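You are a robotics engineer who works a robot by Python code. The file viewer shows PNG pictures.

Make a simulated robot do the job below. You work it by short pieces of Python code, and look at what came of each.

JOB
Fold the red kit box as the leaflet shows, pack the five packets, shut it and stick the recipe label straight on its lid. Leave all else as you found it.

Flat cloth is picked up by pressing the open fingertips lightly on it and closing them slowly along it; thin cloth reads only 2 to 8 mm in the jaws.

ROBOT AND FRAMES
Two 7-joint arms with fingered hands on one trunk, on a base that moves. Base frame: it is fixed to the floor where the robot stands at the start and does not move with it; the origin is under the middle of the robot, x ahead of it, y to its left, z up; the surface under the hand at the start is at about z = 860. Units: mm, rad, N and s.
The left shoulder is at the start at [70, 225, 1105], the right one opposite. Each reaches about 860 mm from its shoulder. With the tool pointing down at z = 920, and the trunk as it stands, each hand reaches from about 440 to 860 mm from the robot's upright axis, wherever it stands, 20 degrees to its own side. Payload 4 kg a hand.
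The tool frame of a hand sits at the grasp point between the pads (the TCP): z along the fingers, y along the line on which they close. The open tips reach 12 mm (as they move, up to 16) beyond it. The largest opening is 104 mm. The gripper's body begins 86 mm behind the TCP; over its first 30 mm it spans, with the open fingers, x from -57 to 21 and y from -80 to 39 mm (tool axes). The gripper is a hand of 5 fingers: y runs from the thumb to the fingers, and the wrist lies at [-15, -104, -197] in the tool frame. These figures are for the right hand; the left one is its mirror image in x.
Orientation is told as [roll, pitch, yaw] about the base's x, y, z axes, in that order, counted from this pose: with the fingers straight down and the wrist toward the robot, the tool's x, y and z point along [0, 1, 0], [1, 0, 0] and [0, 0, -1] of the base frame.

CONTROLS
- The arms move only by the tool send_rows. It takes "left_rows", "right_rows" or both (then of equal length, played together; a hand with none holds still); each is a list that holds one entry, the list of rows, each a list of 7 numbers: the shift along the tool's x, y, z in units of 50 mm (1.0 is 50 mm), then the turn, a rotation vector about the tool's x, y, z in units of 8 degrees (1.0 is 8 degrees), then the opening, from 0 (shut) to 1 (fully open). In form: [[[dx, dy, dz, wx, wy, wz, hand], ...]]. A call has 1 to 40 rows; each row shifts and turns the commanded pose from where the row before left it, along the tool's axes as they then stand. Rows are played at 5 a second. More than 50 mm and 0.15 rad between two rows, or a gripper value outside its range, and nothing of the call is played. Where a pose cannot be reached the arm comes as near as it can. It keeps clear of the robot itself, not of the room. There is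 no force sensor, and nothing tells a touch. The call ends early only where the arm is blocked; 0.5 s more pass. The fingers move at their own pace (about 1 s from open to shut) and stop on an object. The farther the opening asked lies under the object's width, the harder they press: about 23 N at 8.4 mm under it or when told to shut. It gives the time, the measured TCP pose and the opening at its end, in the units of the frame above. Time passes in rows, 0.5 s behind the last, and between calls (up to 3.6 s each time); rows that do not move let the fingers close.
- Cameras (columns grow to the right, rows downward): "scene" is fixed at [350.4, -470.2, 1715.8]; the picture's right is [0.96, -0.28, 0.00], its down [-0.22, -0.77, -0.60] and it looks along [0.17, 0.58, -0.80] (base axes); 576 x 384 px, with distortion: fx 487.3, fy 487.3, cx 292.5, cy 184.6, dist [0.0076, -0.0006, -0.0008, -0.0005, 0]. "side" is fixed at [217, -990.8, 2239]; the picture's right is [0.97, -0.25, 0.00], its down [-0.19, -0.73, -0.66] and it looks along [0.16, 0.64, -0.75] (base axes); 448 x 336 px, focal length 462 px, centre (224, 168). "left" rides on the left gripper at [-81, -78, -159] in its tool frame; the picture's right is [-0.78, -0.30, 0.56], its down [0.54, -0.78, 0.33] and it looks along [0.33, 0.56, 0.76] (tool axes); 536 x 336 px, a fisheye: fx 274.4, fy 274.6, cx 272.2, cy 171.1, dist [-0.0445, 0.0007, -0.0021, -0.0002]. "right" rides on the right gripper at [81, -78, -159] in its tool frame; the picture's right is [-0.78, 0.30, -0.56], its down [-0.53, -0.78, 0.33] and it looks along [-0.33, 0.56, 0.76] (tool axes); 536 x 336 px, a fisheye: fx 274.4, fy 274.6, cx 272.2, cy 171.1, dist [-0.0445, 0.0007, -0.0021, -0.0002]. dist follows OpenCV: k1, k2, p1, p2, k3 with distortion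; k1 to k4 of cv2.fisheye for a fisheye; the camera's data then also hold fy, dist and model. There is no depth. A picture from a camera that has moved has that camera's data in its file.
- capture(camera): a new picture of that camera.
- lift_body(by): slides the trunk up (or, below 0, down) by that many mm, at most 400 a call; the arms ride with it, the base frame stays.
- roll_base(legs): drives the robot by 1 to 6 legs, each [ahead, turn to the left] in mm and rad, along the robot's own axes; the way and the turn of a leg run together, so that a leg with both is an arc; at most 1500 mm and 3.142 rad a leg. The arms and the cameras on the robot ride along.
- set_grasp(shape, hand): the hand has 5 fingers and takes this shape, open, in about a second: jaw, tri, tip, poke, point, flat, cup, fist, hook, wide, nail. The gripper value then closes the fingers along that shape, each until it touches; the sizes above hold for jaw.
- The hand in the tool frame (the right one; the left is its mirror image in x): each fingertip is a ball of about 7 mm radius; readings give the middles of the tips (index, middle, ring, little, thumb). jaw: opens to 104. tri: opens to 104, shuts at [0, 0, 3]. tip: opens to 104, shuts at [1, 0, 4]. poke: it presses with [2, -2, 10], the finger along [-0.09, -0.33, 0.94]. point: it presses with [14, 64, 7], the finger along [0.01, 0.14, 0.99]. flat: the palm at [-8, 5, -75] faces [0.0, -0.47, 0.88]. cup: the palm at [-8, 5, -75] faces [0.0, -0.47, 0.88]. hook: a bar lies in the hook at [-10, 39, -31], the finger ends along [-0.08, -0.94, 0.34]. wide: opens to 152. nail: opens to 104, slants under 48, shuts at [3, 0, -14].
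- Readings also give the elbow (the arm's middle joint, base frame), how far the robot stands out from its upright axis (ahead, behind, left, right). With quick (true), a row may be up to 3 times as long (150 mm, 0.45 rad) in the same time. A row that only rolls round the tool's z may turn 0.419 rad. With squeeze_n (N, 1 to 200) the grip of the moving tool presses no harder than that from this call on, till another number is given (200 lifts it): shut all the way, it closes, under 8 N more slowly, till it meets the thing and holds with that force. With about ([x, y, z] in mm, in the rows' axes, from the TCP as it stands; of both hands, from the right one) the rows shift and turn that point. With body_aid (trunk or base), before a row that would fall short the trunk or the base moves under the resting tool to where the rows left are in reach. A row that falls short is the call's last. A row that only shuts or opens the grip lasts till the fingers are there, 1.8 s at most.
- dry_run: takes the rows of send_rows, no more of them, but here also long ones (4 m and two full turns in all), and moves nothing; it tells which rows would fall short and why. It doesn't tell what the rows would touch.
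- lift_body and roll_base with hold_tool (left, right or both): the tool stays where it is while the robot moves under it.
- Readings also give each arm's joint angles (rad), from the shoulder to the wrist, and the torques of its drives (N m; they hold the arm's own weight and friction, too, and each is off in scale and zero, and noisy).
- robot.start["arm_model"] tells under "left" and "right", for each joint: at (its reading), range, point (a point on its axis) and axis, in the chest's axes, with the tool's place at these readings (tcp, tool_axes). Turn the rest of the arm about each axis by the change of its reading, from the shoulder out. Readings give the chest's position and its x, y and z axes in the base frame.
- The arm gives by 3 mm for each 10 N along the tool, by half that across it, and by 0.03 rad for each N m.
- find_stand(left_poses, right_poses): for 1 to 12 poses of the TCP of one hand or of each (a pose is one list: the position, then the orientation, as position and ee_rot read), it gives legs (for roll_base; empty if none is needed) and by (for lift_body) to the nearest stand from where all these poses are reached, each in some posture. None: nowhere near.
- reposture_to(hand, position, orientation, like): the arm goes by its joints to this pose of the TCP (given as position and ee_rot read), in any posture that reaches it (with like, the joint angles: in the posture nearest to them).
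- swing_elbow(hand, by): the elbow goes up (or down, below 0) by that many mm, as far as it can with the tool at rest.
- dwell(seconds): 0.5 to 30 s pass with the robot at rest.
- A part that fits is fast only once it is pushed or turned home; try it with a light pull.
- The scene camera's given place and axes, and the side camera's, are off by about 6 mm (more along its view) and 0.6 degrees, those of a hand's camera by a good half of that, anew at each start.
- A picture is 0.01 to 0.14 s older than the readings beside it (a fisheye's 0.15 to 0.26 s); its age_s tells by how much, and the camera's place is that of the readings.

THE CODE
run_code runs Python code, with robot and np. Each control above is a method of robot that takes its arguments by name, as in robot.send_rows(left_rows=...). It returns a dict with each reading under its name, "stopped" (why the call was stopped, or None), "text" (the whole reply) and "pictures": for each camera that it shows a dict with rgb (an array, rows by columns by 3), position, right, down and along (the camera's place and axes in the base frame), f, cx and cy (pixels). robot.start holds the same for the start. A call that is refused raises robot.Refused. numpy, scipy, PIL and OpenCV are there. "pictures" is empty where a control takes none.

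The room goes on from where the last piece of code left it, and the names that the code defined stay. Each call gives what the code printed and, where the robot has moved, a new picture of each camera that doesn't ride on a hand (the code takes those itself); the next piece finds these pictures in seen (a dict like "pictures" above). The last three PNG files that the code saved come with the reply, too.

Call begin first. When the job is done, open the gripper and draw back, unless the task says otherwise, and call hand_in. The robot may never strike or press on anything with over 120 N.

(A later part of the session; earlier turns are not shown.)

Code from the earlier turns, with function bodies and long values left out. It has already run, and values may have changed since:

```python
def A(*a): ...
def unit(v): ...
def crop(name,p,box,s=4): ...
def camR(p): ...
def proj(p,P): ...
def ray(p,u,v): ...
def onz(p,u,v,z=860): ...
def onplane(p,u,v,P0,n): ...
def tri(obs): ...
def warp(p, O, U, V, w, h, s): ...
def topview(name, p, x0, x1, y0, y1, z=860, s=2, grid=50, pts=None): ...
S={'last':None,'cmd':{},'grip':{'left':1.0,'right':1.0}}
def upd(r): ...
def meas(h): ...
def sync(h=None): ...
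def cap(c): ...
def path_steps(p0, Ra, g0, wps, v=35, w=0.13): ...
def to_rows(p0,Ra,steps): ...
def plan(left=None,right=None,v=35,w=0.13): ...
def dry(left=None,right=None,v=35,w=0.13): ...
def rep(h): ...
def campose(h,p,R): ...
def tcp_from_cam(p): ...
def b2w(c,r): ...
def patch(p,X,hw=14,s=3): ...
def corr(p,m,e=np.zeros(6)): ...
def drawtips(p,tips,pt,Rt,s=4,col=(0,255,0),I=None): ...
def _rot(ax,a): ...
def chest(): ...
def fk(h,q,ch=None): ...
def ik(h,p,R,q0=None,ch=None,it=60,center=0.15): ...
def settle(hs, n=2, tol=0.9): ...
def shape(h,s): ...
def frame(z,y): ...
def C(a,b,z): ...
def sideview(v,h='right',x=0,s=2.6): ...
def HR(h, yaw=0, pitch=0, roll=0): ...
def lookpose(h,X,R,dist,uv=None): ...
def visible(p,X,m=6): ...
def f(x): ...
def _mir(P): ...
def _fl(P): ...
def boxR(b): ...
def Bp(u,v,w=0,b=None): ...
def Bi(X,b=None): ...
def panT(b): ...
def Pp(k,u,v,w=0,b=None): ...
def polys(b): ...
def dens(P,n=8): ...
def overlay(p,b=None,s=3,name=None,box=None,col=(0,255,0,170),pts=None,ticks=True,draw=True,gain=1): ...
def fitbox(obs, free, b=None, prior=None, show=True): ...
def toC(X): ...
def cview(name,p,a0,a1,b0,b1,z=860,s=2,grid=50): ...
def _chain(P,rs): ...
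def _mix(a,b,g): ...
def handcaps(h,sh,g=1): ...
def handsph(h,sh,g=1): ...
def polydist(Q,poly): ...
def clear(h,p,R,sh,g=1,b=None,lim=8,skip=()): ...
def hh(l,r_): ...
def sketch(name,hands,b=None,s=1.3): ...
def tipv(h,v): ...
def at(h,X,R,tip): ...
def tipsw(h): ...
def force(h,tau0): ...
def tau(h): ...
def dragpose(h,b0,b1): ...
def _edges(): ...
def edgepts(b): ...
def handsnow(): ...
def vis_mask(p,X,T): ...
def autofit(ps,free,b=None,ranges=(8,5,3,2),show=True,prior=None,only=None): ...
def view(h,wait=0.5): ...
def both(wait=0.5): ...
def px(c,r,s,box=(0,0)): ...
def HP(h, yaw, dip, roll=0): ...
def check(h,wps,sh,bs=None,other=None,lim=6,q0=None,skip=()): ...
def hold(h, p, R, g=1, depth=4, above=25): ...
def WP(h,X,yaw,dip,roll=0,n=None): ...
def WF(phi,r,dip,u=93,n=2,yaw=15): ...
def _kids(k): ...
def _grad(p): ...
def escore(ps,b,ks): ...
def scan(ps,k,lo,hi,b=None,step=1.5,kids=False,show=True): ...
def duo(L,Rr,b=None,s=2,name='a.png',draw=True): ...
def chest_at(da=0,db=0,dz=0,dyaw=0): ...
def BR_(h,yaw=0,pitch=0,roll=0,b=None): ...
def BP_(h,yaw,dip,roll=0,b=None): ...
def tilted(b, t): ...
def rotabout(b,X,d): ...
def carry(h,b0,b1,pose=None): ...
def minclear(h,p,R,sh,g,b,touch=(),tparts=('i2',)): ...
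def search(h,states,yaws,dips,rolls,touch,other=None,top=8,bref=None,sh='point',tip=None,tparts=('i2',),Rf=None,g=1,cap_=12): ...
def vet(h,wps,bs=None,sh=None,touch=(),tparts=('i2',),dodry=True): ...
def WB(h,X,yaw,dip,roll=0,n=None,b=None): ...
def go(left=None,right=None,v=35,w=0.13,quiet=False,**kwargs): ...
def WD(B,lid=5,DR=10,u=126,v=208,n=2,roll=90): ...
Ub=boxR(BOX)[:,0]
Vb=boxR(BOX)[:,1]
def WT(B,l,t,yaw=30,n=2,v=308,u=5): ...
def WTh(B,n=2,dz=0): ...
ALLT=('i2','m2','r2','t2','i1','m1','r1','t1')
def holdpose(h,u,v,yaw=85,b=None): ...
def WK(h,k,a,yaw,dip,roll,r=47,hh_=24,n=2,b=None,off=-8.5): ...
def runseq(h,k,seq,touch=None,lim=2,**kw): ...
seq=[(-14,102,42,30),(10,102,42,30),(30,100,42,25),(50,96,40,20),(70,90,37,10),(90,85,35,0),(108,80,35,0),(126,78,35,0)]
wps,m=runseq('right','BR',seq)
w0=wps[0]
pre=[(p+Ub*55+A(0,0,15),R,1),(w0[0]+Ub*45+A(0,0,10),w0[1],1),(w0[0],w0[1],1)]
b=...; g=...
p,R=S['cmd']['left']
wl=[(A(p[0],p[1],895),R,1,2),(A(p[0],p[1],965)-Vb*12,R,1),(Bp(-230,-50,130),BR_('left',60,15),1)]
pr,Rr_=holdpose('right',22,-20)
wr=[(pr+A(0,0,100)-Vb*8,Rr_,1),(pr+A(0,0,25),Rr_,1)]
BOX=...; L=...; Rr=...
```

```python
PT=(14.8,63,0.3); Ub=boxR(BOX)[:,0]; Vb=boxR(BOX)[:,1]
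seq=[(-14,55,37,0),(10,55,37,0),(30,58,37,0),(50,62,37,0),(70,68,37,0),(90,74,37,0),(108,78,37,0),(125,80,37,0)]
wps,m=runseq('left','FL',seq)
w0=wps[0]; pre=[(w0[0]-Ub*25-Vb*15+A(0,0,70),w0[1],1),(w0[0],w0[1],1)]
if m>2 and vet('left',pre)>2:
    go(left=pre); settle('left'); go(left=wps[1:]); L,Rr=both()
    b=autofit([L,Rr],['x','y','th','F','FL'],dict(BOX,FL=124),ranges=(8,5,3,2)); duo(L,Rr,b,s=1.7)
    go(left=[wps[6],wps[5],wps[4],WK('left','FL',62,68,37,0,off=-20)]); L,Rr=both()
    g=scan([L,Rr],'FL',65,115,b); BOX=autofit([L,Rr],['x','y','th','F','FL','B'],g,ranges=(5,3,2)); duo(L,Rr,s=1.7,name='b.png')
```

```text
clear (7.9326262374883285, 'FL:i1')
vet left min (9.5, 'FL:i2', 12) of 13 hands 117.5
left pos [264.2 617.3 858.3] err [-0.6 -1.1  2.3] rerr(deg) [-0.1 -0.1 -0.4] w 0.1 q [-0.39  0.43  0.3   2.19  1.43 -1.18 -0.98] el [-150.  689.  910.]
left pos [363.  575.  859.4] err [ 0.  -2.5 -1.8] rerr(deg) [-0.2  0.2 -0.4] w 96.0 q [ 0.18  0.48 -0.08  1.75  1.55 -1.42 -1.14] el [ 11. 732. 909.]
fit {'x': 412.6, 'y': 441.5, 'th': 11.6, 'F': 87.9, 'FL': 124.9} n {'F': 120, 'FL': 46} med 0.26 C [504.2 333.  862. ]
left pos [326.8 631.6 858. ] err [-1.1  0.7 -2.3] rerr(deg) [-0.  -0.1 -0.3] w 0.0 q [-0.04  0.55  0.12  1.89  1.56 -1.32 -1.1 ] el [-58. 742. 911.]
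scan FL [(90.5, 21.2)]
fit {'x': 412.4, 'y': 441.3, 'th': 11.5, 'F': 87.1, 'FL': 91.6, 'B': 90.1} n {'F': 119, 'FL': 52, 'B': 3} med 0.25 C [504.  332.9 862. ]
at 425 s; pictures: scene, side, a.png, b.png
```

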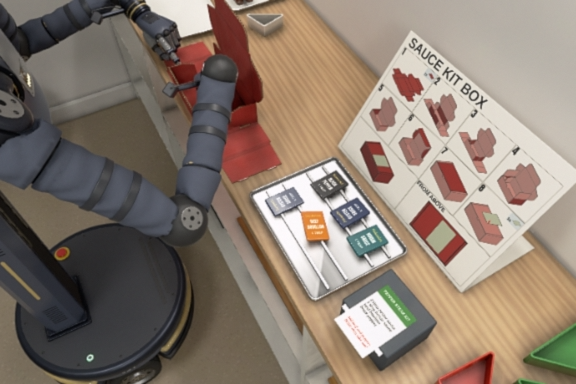

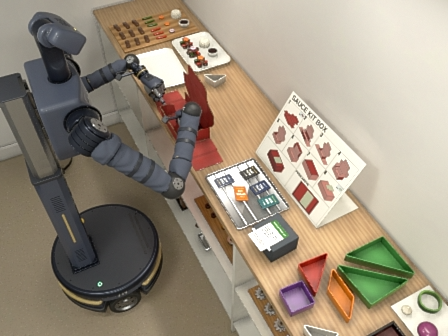

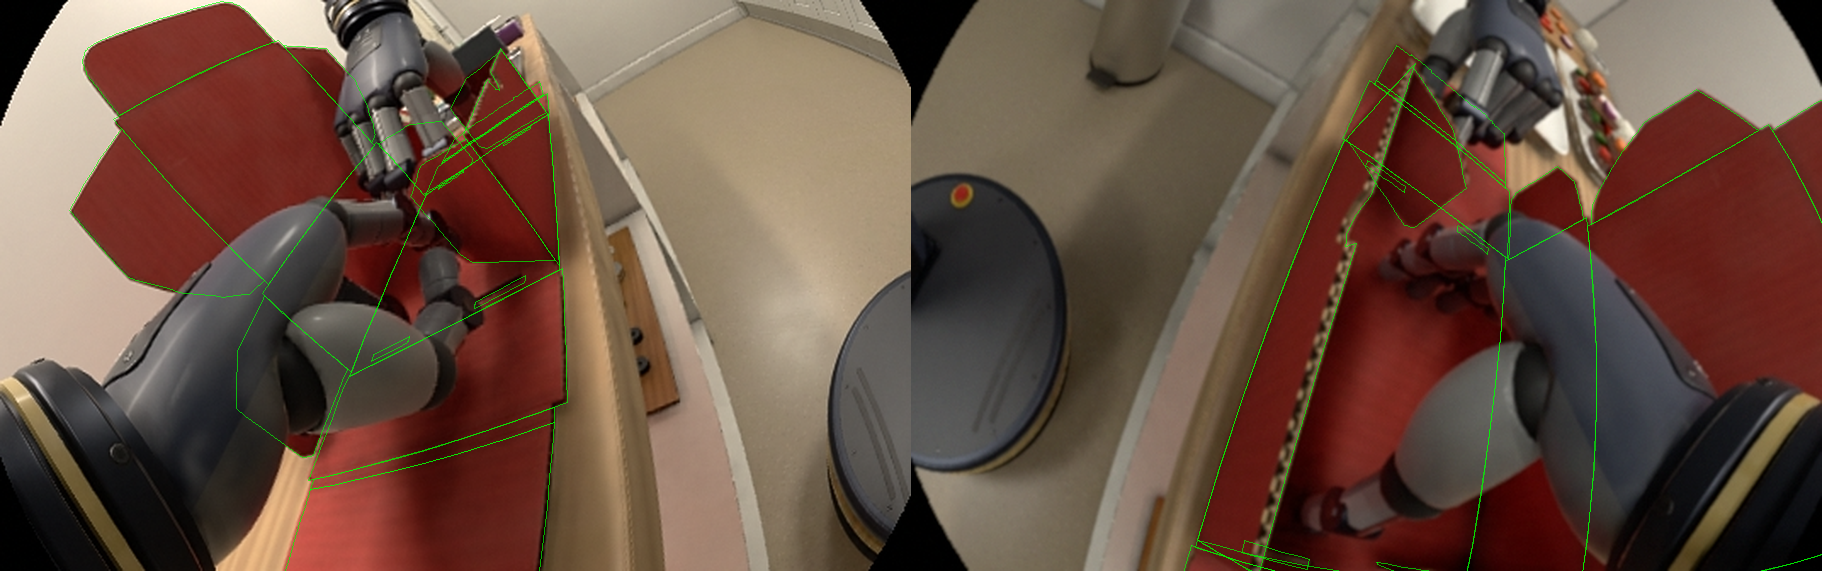

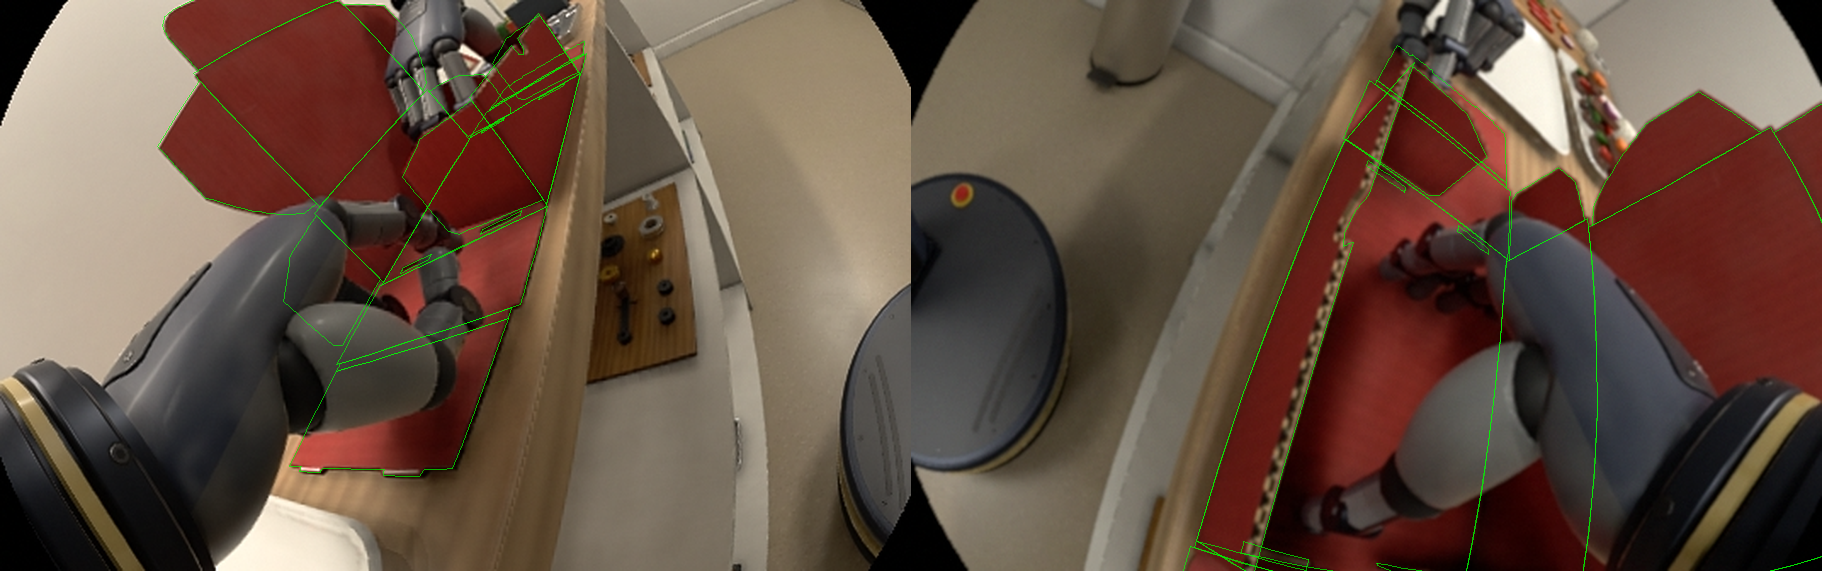

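```python
BOX['BL']=0
seq=[(-14,102,42,30),(10,102,42,30),(30,100,42,25),(50,96,40,20),(70,90,38,10),(90,85,37,0),(108,80,37,0),(122,78,37,0)]
wps,m=runseq('left','BL',seq)
w0=wps[0]; p,R=S['cmd']['left']
pre=[(p-Ub*55+A(0,0,15),R,1),(w0[0]-Ub*45+A(0,0,12),w0[1],1),(w0[0],w0[1],1)]
if m>2 and vet('left',pre)>2:
    go(left=pre); settle('left'); go(left=wps[1:]); L,Rr=both()
    b=autofit([L,Rr],['x','y','th','B','BL','FL'],dict(BOX,BL=123),ranges=(8,5,3,2)); duo(L,Rr,b,s=1.7)
    go(left=[wps[6],wps[5],WK('left','BL',80,85,37,0,off=-35)]); L,Rr=both()
    g=scan([L,Rr],'BL',65,115,b); BOX=autofit([L,Rr],['x','y','th','F','FL','B','BL'],g,ranges=(5,3,2)); duo(L,Rr,s=1.7,name='b.png')
```

```text
clear (11.312441273558541, 'BL:i1')
vet left min (8.0, 'plate:r1', 13) of 17 hands 109.0
left pos [453.1 661.1 861.2] err [ 0.5 -2.1 -1.6] rerr(deg) [-0.1  0.1 -0.3] w 0.0 q [ 0.8   0.44 -0.31  0.88  1.54 -1.74 -1.15] el [ 168.  749. 1001.]
left pos [408.2 589.1 855.5] err [ 0.  -0.3 -2.1] rerr(deg) [-0.2 -0.1 -0.3] w 0.0 q [ 0.31  0.46 -0.13  1.59  1.53 -1.41 -1.18] el [ 49. 733. 916.]
fit {'x': 412.5, 'y': 441.6, 'th': 11.6, 'B': 90.5, 'BL': 121.2, 'FL': 92.5} n {'B': 3, 'BL': 12, 'FL': 50} med 0.25 C [504.1 333.1 862. ]
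left pos [408.7 651.6 856.5] err [ 1.4  1.6 -1.1] rerr(deg) [-0.   0.2 -0.5] w 0.0 q [ 0.44  0.52 -0.12  1.34  1.65 -1.6  -1.37] el [ 76. 753. 944.]
scan BL [(90.5, 21.6), (114.5, 7.8)]
fit {'x': 411.8, 'y': 441.2, 'th': 11.4, 'F': 87.0, 'FL': 91.8, 'B': 90.3, 'BL': 90.4} n {'F': 91, 'FL': 52, 'B': 3, 'BL': 35} med 0.24 C [503.4 332.9 862. ]
at 442 s; pictures: scene, side, a.png, b.png
```

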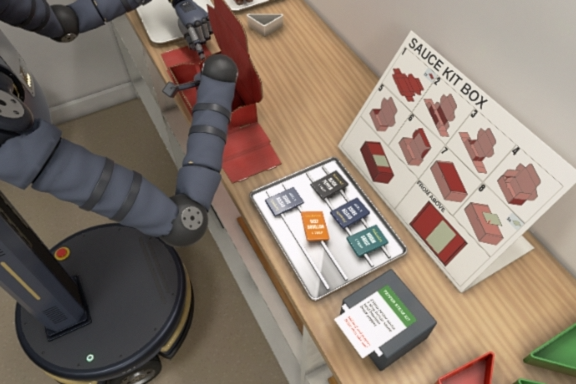

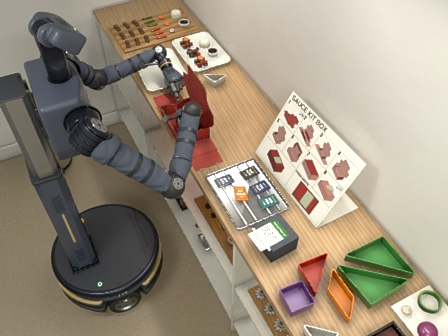

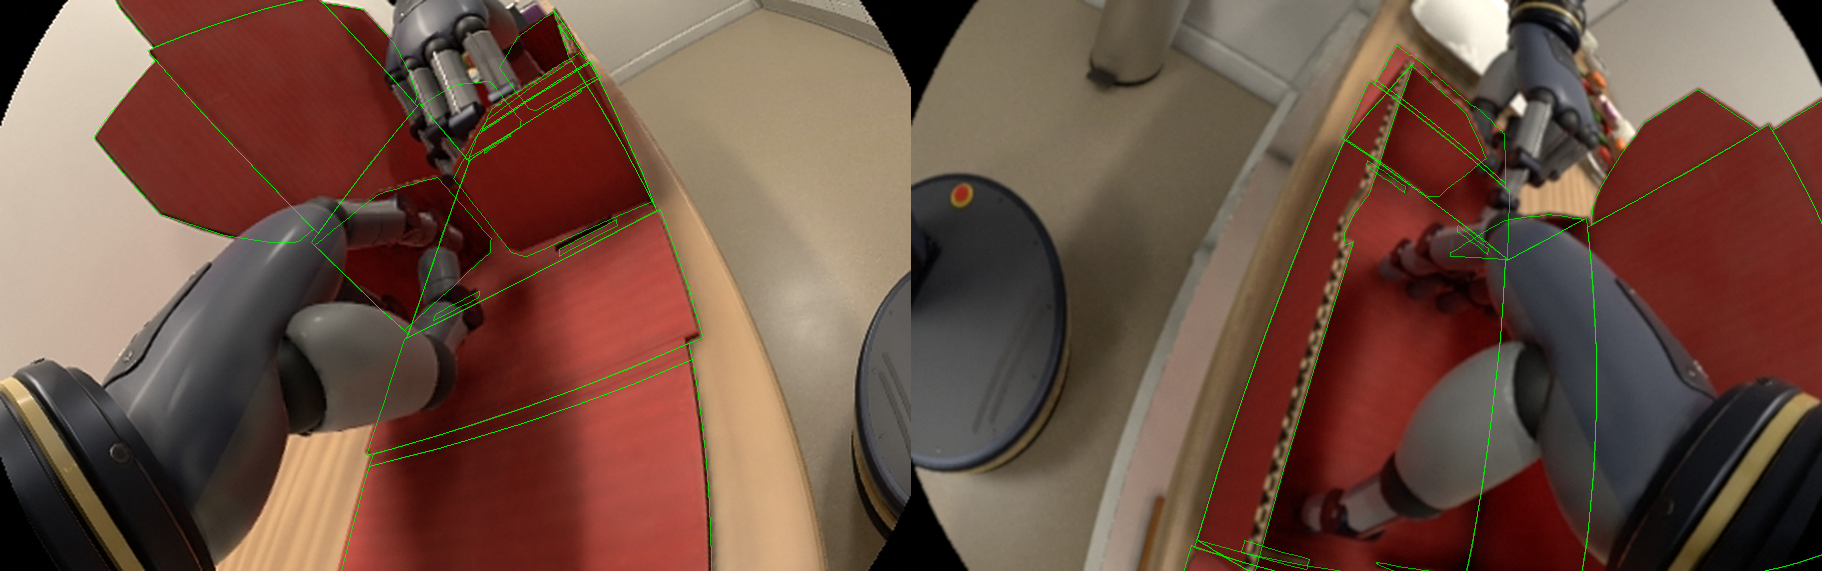

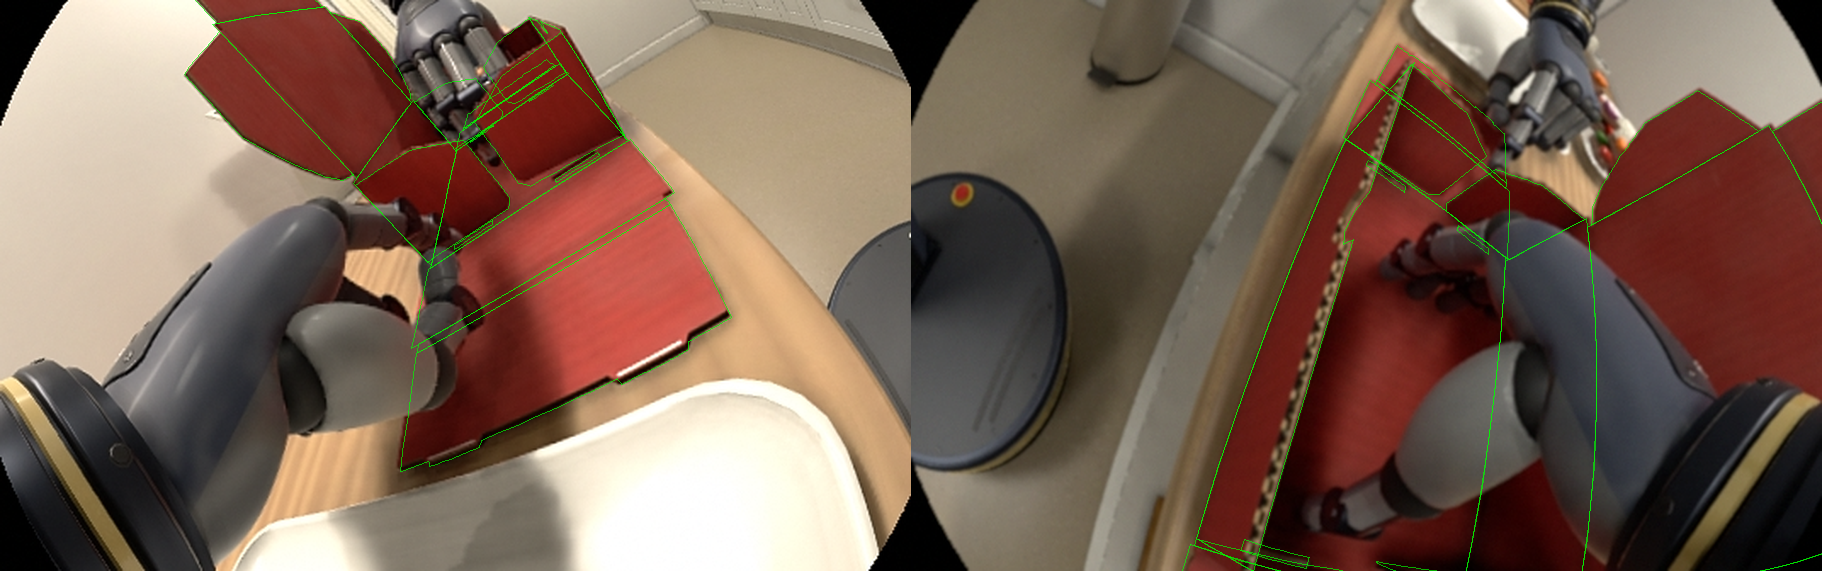

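```python
def WL(B,n=2): return WB('left',Pp('lid',-82,235,8.5,dict(BOX,B=B)),35,20,0,n)
p,R=S['cmd']['left']; wl=[(p-Ub*30-Vb*15+A(0,0,30),R,1),WB('left',Bp(-200,-10,130),55,25),WL(100,None)]
if vet('left',wl)>3:
    go(left=wl,quiet=True); settle('left'); go(left=[WL(90),WL(84),WL(78.5)],quiet=True); L,Rr=both(); autofit([L,Rr],['B'],dict(BOX,B=79),ranges=(8,5,3))
    go(left=[WL(85),WL(92),WL(102)],quiet=True); L,Rr=both()
    BOX=autofit([L,Rr],['x','y','th','F','B','lid'],dict(BOX,B=86),ranges=(8,5,3,2)); duo(L,Rr,s=1.7)
```

```text
vet left min (23.8, 'plate:t0', 0) of 18 hands 98.5
fit {'B': 78.1} n {'B': 14} med 0.25 C [503.4 332.9 862. ]
fit {'x': 411.8, 'y': 440.3, 'th': 11.6, 'F': 87.0, 'B': 86.5, 'lid': -1.4} n {'F': 119, 'B': 13, 'lid': 0} med 0.24 C [503.2 332.  862. ]
at 457 s; pictures: scene, side, a.png
```

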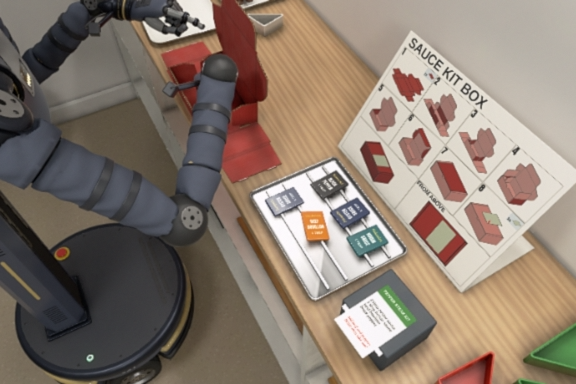

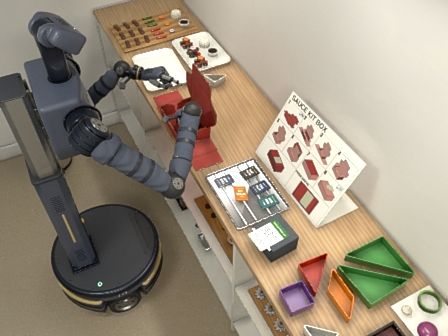

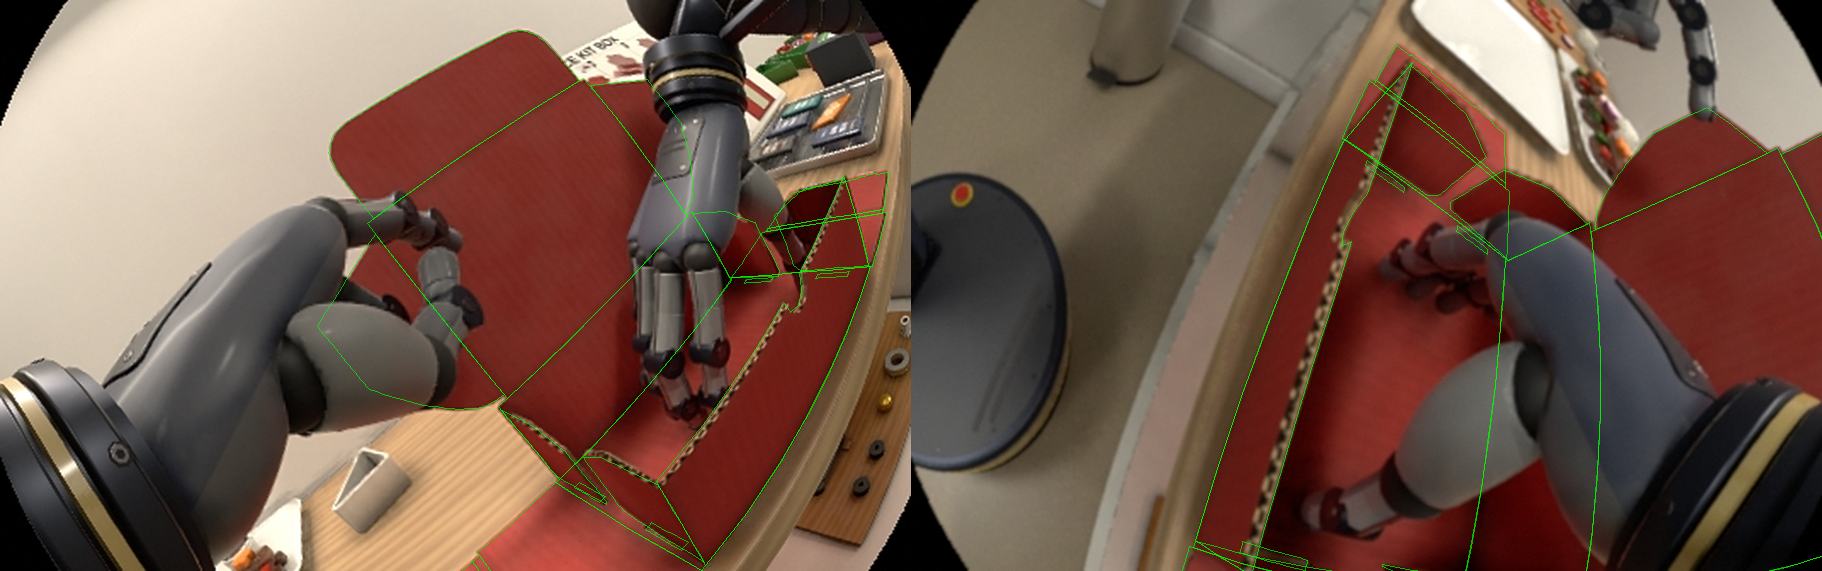

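```python
BOX['lid']=-0.5; BOX['B']=86
wl=[WB('left',Bp(-230,-60,130),45,25)]
if vet('left',wl)>3: go(left=wl,quiet=True)
p,R=S['cmd']['right']; Rd=BR_('right',95); p1=Bp(0,-30,0); p1[2]=880; p2=Bp(0,-52,0); p2[2]=880
wr=[(A(p[0],p[1],881),R,1,3),(p1,Rd,1,3),(p2,Rd,1,4)]
vet('right',wr,touch=('base','counter'),tparts=ALLT)
go(right=wr); m0=meas('right')[0]
r=upd(robot.roll_base(legs=[[-38,0]])); print(r['stopped'],r['robot x, y, heading']); sync()
d=meas('right')[0]-m0; print(toC(d))
p,R=S['cmd']['right']; go(right=(p+Vb*25,R,1,3),quiet=True)
L,Rr=both(); BOX=autofit([L,Rr],['x','y','th','F','B'],dict(BOX,x=BOX['x']+d[0]*0.93,y=BOX['y']+d[1]*0.93),ranges=(12,8,5,3,2)); duo(L,Rr,s=1.7)
print(toC(Pp('L',-170,-68,0)),toC(Pp('R',170,-68,0)))
```

```text
vet left min (53.3, 'lid:i2', 0) of 12 hands 101.4
vet right min (-3.8, 'F:i1', 9) of 10 hands 168.0
right pos [359.6 428.8 877.6] err [-1.2 -1.1 -2.4] rerr(deg) [-0.   0.1 -0.2] w 97.5 q [ 0.75  0.41 -0.93  1.85  1.23 -1.39 -0.56] el [299.  57. 975.]
None [-88.5, 328.5, 0.202]
[-37.262   3.289  -0.5  ]
fit {'x': 374.7, 'y': 440.1, 'th': 18.1, 'F': 86.3, 'B': 88.7} n {'F': 115, 'B': 5} med 0.27 C [467.1 340.5 862. ]
[385.777 504.552 862.   ] [412.76  165.624 862.   ]
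at 470 s; pictures: scene, side, a.png
```

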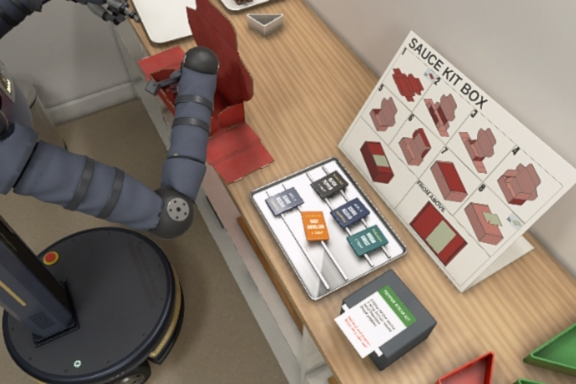

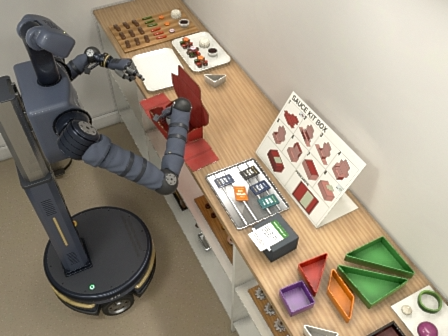

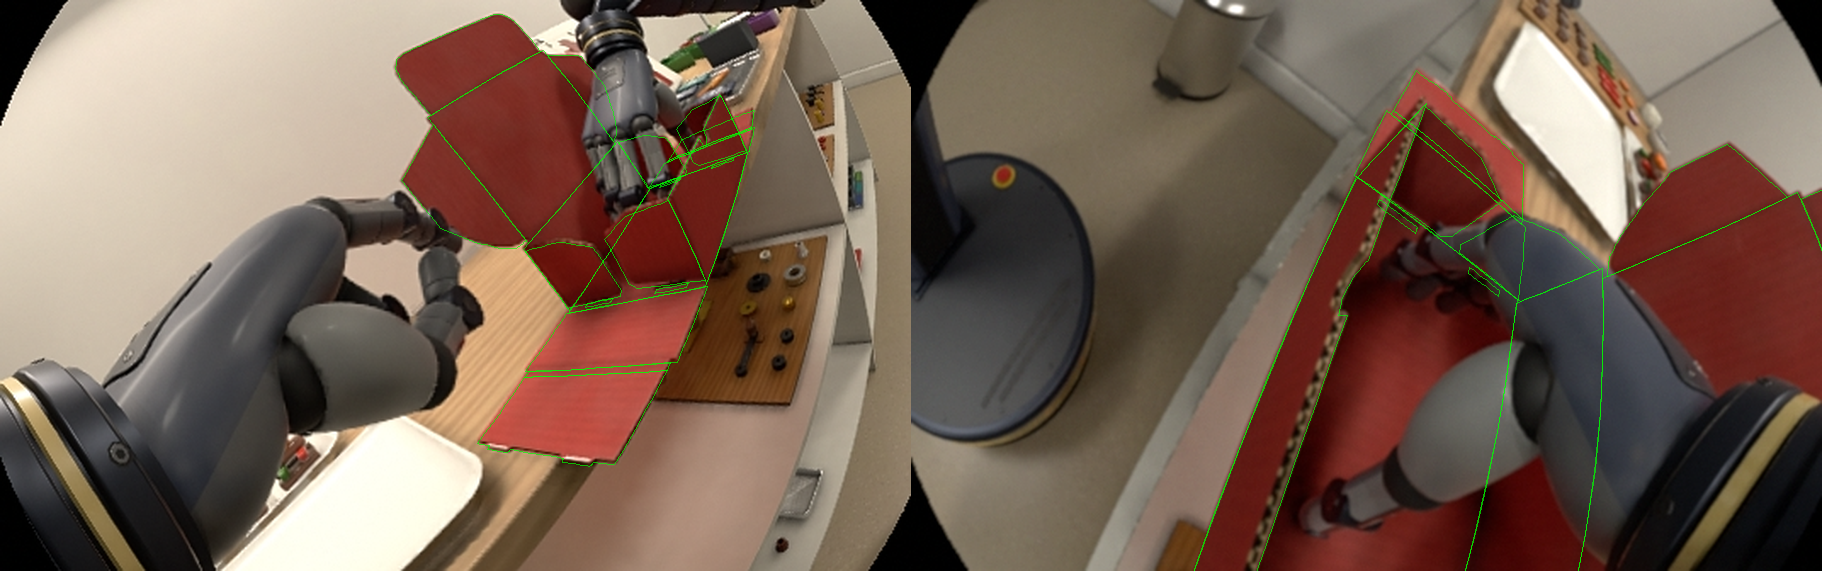

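```python
Ub=boxR(BOX)[:,0]; Vb=boxR(BOX)[:,1]
pr,Rr_=holdpose('right',45,-17,86); print(clear('right',pr,Rr_,'jaw',0.4,lim=25))
p,R=S['cmd']['right']; wr=[(p+A(0,0,8),R,0.4,4),(pr+A(0,0,14),Rr_,0.4)]
if vet('right',wr,touch=('base','counter'),tparts=ALLT)>1:
    go(right=wr,quiet=True); hold('right',pr,Rr_,0.4,depth=11,above=14)
L,Rr=both(); BOX=autofit([L,Rr],['x','y','th','F','B'],ranges=(5,3,2))
oth=(*meas('right'),'jaw',0.4)
def SB(s,a,r1=0,r2=0,b=None): return dict(BOX if b is None else b,**{s:a,s+'s':r1,s+'i':r2})
for sts,(u,v) in (([SB('L',0),SB('L',15,4,4)],(215,-47)),([SB('L',25,5,5),SB('L',45,5,5)],(220,-35)),([SB('L',60,5,5),SB('L',90,5,5)],(232,-20)),([SB('L',90,15,15),SB('L',90,35,35),SB('L',90,52,52)],(235,-15))):
    print([ (b['L'],b['Ls']) for b in sts]); search('left',[(b,Pp('Li',-u,v,-8,b)) for b in sts],range(0,106,15),range(-10,61,14),range(-30,91,30),('Li',),other=oth,top=4,bref=BOX)
```

```text
{'base': (-0.3, 'm2'), 'FR': (6.6, 't0'), 'BR': (19.9, 't0'), 'counter': (2.5, 'm2')}
vet right min (9.0, 'FR:t0', 6) of 7 hands 172.5
right pos [371.9 393.3 874.6] err [-0.5  1.2 12.1] rerr(deg) [-0.1 -0.2  0.1] w 42.7 q [ 0.78  0.46 -0.87  1.74  1.3  -1.38 -0.68] el [266.  34. 987.]
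force [-1.5 -4.4 22.8]
fit {'x': 372.5, 'y': 439.7, 'th': 18.0, 'F': 86.4, 'B': 88.2} n {'F': 120, 'B': 3} med 0.29 C [464.9 340.6 862. ]
[(0, 0), (15, 4)]
yaw 0 dip -10 roll 90 clear 8.6 Li:i1 ikm 0.27 [-0.65 -0.13 -0.19  1.9   0.56  0.64  0.84] elz 923
yaw 15 dip -10 roll 90 clear 8.6 Li:i1 ikm 0.48 [-0.67  0.21 -0.25  1.95  0.68  0.6   0.95] elz 928
yaw 30 dip -10 roll 90 clear 8.6 Li:i1 ikm 0.57 [-0.53  0.73 -0.54  1.95  1.    0.8   0.94] elz 968
yaw 45 dip -10 roll 90 clear 8.6 Li:i1 ikm 0.38 [-0.6  -0.01  0.32  1.89  2.19 -0.9  -0.45] elz 911
[(25, 5), (45, 5)]
yaw 60 dip -10 roll 90 clear 15.7 Li:i1 ikm 0.54 [-0.54  0.23  0.27  1.98  2.18 -0.92 -0.19] elz 909
yaw 75 dip -10 roll 90 clear 15.7 Li:i1 ikm 0.57 [-0.4   0.41  0.23  1.82  2.26 -1.13 -0.14] elz 910
yaw 60 dip -10 roll 60 clear 13.7 Li:i1 ikm 0.57 [-0.43  0.17  0.3   1.83  2.22 -1.07 -0.76] elz 892
yaw 45 dip -10 roll 90 clear 13.6 Li:t2 ikm 0.41 [-0.39  1.04 -0.65  2.08  1.08  0.75  1.06] elz 1024
[(60, 5), (90, 5)]
yaw 60 dip -10 roll 60 clear 18.3 Li:i1 ikm 0.5 [-0.4   0.17  0.09  2.02  2.09 -0.78 -0.68] elz 888
yaw 75 dip 4 roll 90 clear 18.3 Li:i1 ikm 0.34 [-0.35  0.75 -0.04  2.18  1.99 -0.6   0.26] elz 960
yaw 60 dip 4 roll 90 clear 18.2 Li:i1 ikm 0.18 [-0.41  0.9  -0.26  2.33  1.12 -0.06  1.07] elz 996
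yaw 90 dip 4 roll 90 clear 17.4 Li:i1 ikm 0.54 [-0.14  0.75 -0.07  1.97  2.14 -0.96  0.18] elz 952
[(90, 15), (90, 35), (90, 52)]
yaw 45 dip 60 roll 0 clear 13.9 Li:i1 ikm 0.09 [ 0.73  0.94 -0.96  2.37  0.78 -1.21  0.58] elz 1048
yaw 60 dip 60 roll 0 clear 13.9 Li:i1 ikm 0.23 [ 0.75  0.97 -0.91  2.24  1.09 -1.07  0.16] elz 1058
yaw 75 dip 60 roll 0 clear 13.7 Li:i1 ikm 0.4 [ 0.8   0.94 -0.9   2.08  1.38 -1.08 -0.28] elz 1059
yaw 90 dip 60 roll 0 clear 13.3 Li:i1 ikm 0.59 [ 0.87  0.86 -0.92  1.9   1.6  -1.19 -0.65] elz 1059
at 476 s; pictures: scene, side
```

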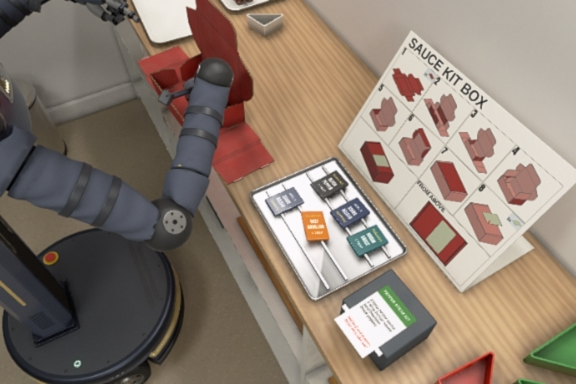

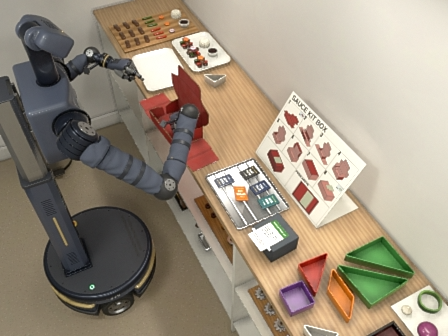

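```python
def WS(h,a,r1,r2,u,v,yaw,dip,roll,n=2,off=-8.5):
    s='L' if h=='left' else 'R'; sg=-1 if h=='left' else 1
    return WB(h,Pp(s+'i',sg*u,v,off,SB(s,a,r1,r2)),yaw,dip,roll,n,BOX)
def chkS(h,seq,first=None):
    s='L' if h=='left' else 'R'; q=None; ok=True
    for a in seq:
        w=WS(h,*a); b=SB(s,max(a[0],0),a[1],a[2]); c=minclear(h,w[0],w[1],'point',1,b,(s+'i',)); q,ep,er,mg,pts=ik(h,w[0],w[1],q,it=30)
        print(a[:3],round(c[0],1),c[1],round(ep),round(mg,2),round(pts[3][2])); ok&=c[0]>2 and ep<1
    return ok
seq=[(-10,0,0,226,-48,50,0,70),(0,0,0,226,-48,50,0,70),(10,3,3,226,-47,50,0,70),(22,5,5,226,-46,52,0,70),(35,5,5,226,-42,56,0,66),(50,5,5,228,-32,62,4,60)]
ok=chkS('left',seq)
w0=WS('left',*seq[0]); pre=[WB('left',Bp(-270,-105,70),50,15,35),(w0[0]-Ub*35-Vb*40,w0[1],1),(w0[0],w0[1],1)]
if ok and vet('left',pre)>2:
    go(left=pre); settle('left'); go(left=[WS('left',*a) for a in seq[1:]]); L,Rr=both()
    b=autofit([L,Rr],['x','y','th','F','B','L','Ls','Li'],SB('L',50,5,5),ranges=(12,8,5,3,2),prior={'Ls':8,'Li':8}); duo(L,Rr,b,s=1.7)
```

```text
(-10, 0, 0) 15.9 counter:i2 0 0.41 895
(0, 0, 0) 4.9 Li:i1 0 0.4 897
(10, 3, 3) 8.7 Li:i1 0 0.41 900
(22, 5, 5) 12.3 Li:i1 0 0.43 901
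(35, 5, 5) 14.6 Li:i1 0 0.47 897
(50, 5, 5) 16.3 Li:i1 0 0.47 892
vet left min (15.9, 'counter:i2', 18) of 19 hands 225.4
left pos [205.9 607.5 801.6] err [-3.  -3.2  1.6] rerr(deg) [ 0.  -0.3 -0.1] w 96.1 q [-0.58  0.21  0.25  1.72  2.31 -0.9  -0.88] el [-236.  599.  913.]
left pos [233.3 600.2 915.8] err [-0.4  2.3  0.7] rerr(deg) [-0.1 -0.3  0. ] w 0.3 q [-0.55  0.52  0.22  2.04  2.21 -0.75 -0.61] el [-229.  700.  943.]
fit {'x': 373.2, 'y': 440.8, 'th': 18.2, 'F': 86.7, 'B': 88.1, 'L': 49.6, 'Ls': 3.7, 'Li': 3.8} n {'F': 120, 'B': 1, 'L': 36, 'Ls': 0, 'Li': 43} med 0.25 C [465.8 341.5 862. ]
at 483 s; pictures: scene, side, a.png
```

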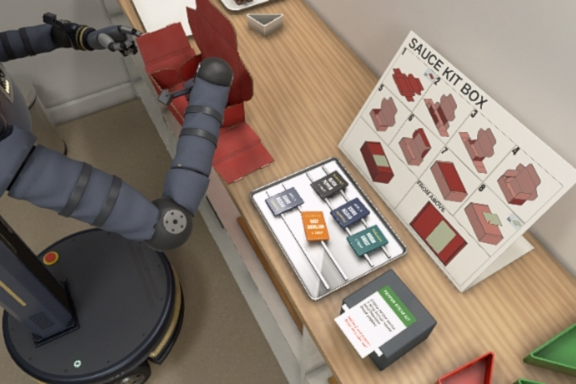

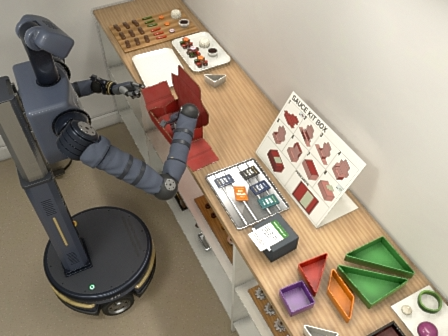

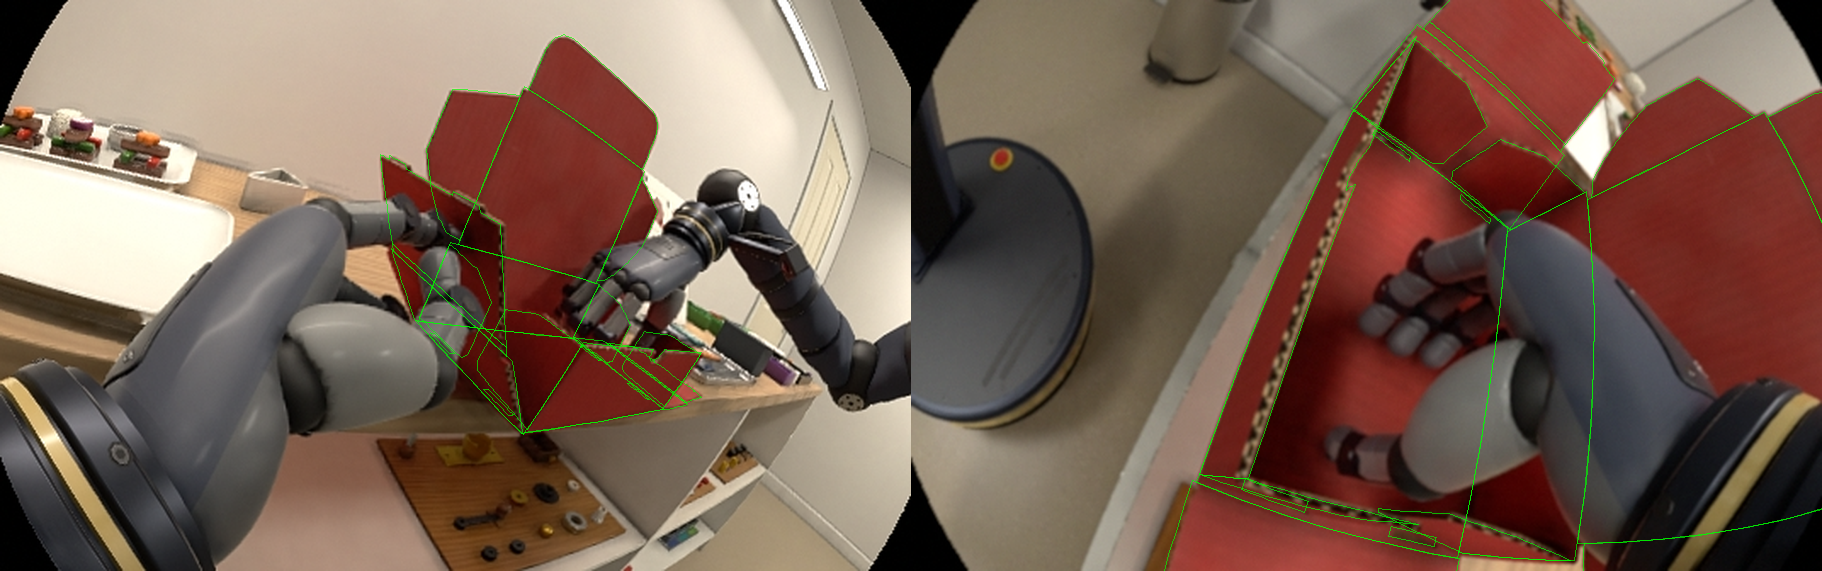

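```python
BOX.update({k:b[k] for k in('x','y','th','F','B')})
seq=[(64,4,4,230,-22,66,8,55),(78,4,4,232,-14,70,14,45),(90,5,5,233,-8,72,22,35),(91,14,14,234,-5,74,30,25)]
if chkS('left',seq) and vet('left',[WS('left',*a) for a in seq],[SB('L',91,30,30)])>-20:
    go(left=[WS('left',*a) for a in seq]); L,Rr=both()
    b=autofit([L,Rr],['x','y','th','F','B','L','Ls','Li'],SB('L',91,14,14),ranges=(12,8,5,3,2),prior={'Ls':8,'Li':8}); duo(L,Rr,b,s=1.7)
```

```text
(64, 4, 4) 17.3 Li:i1 0 0.44 920
(78, 4, 4) 17.9 Li:i1 0 0.42 913
(90, 5, 5) 18.2 Li:i1 0 0.39 921
(91, 14, 14) 18.8 Li:i1 0 0.4 938
vet left min (29.0, 'Li:i2', 7) of 8 hands 96.1
left pos [301.6 562.  947.8] err [-0.9  0.8 -1.4] rerr(deg) [-0.1 -0.4 -0.1] w 0.3 q [ 0.04  0.93 -0.2   2.11  1.71 -0.76 -0.41] el [-93. 824. 994.]
fit {'x': 373.6, 'y': 441.1, 'th': 18.1, 'F': 86.6, 'B': 88.5, 'L': 92.4, 'Ls': 9.7, 'Li': 13.1} n {'F': 118, 'B': 1, 'L': 47, 'Ls': 0, 'Li': 42} med 0.24 C [466.3 341.7 862. ]
at 486 s; pictures: scene, side, a.png
```

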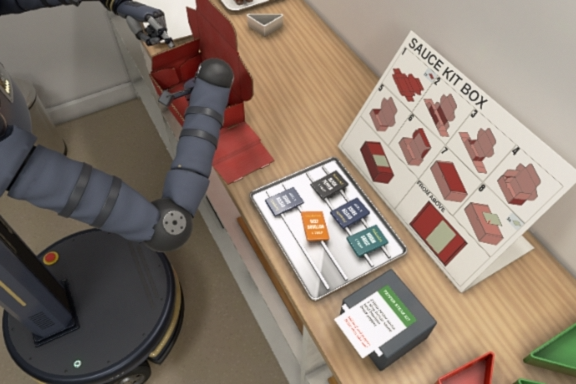

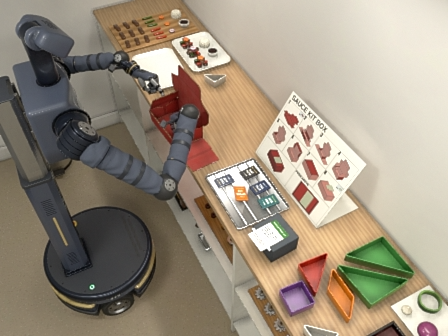

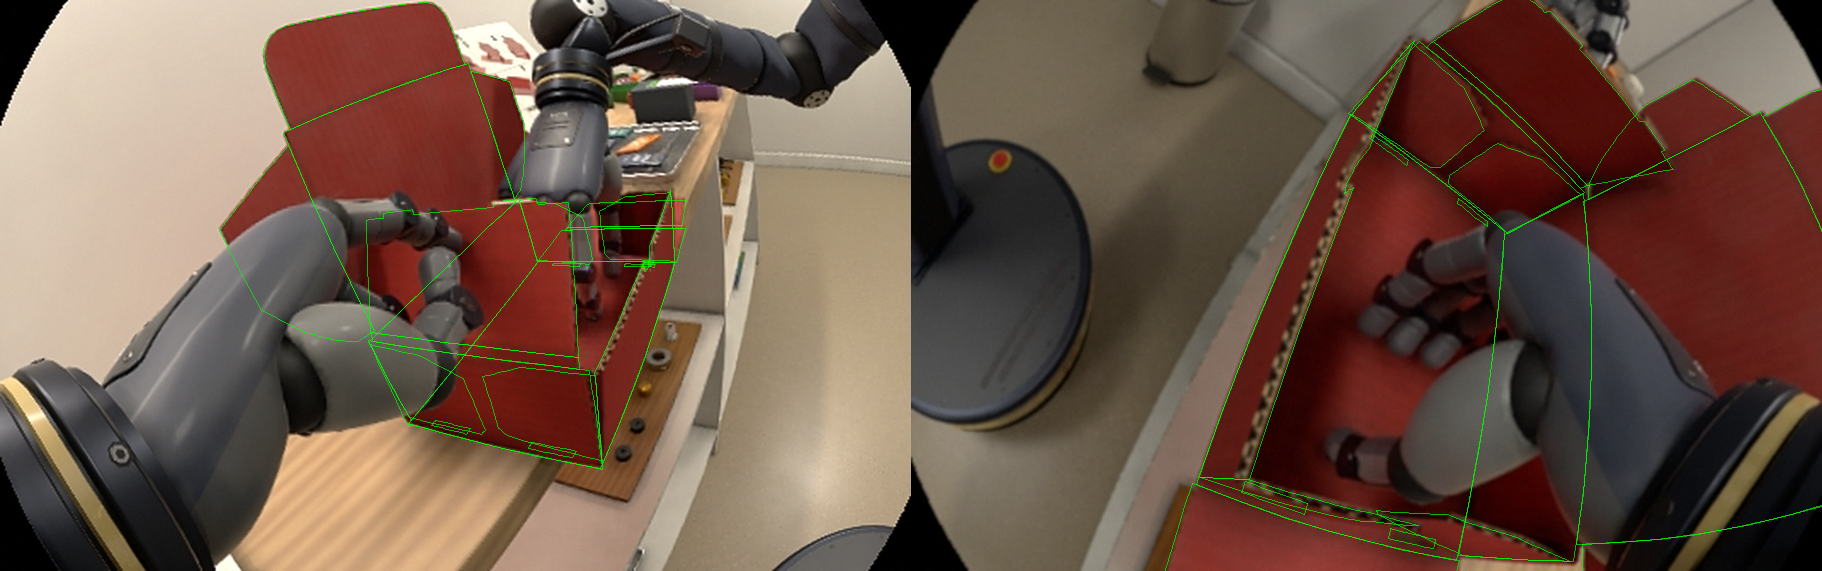

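```python
seq=[(92,22,22,234,-4,76,38,15),(92,31,31,234,-4,78,46,8),(92,40,40,234,-4,80,54,0),(92,48,48,234,-4,80,62,0),(91,55,55,234,-4,80,68,0)]
wl=[WS('left',*a) for a in seq]
if chkS('left',seq) and vet('left',wl,[SB('L',91,60,60)])>-20:
    go(left=wl); L,Rr=both()
    b=autofit([L,Rr],['x','y','th','F','B','L','Ls','Li'],SB('L',90,53,53),ranges=(12,8,5,3,2),prior={'Ls':20,'Li':20}); duo(L,Rr,b,s=1.7)
    overlay(Rr,b,s=5,name='b.png',box=(220,0,460,170),gain=1.8)
```

```text
(92, 22, 22) 19.2 Li:i1 0 0.43 1002
(92, 31, 31) 19.4 Li:i1 0 0.46 1011
(92, 40, 40) 17.3 DL:palm 0 0.52 1025
(92, 48, 48) 15.3 DL:palm 0 0.53 1045
(91, 55, 55) 13.6 DL:palm 0 0.55 1063
vet left min (11.4, 'Li:i2', 9) of 10 hands 43.1
left pos [335.8 551.9 929.6] err [-0.8  0.8  1.4] rerr(deg) [-0.2 -0.2 -0. ] w 95.9 q [ 0.76  0.74 -0.72  1.97  1.32 -1.42 -0.37] el [  70.  807. 1020.]
fit {'x': 373.4, 'y': 441.2, 'th': 18.1, 'F': 86.2, 'B': 88.6, 'L': 89.7, 'Ls': 93.4, 'Li': 9.0} n {'F': 116, 'B': 1, 'L': 38, 'Ls': 16, 'Li': 35} med 0.28 C [466.  341.8 862. ]
at 489 s; pictures: scene, side, a.png, b.png
```

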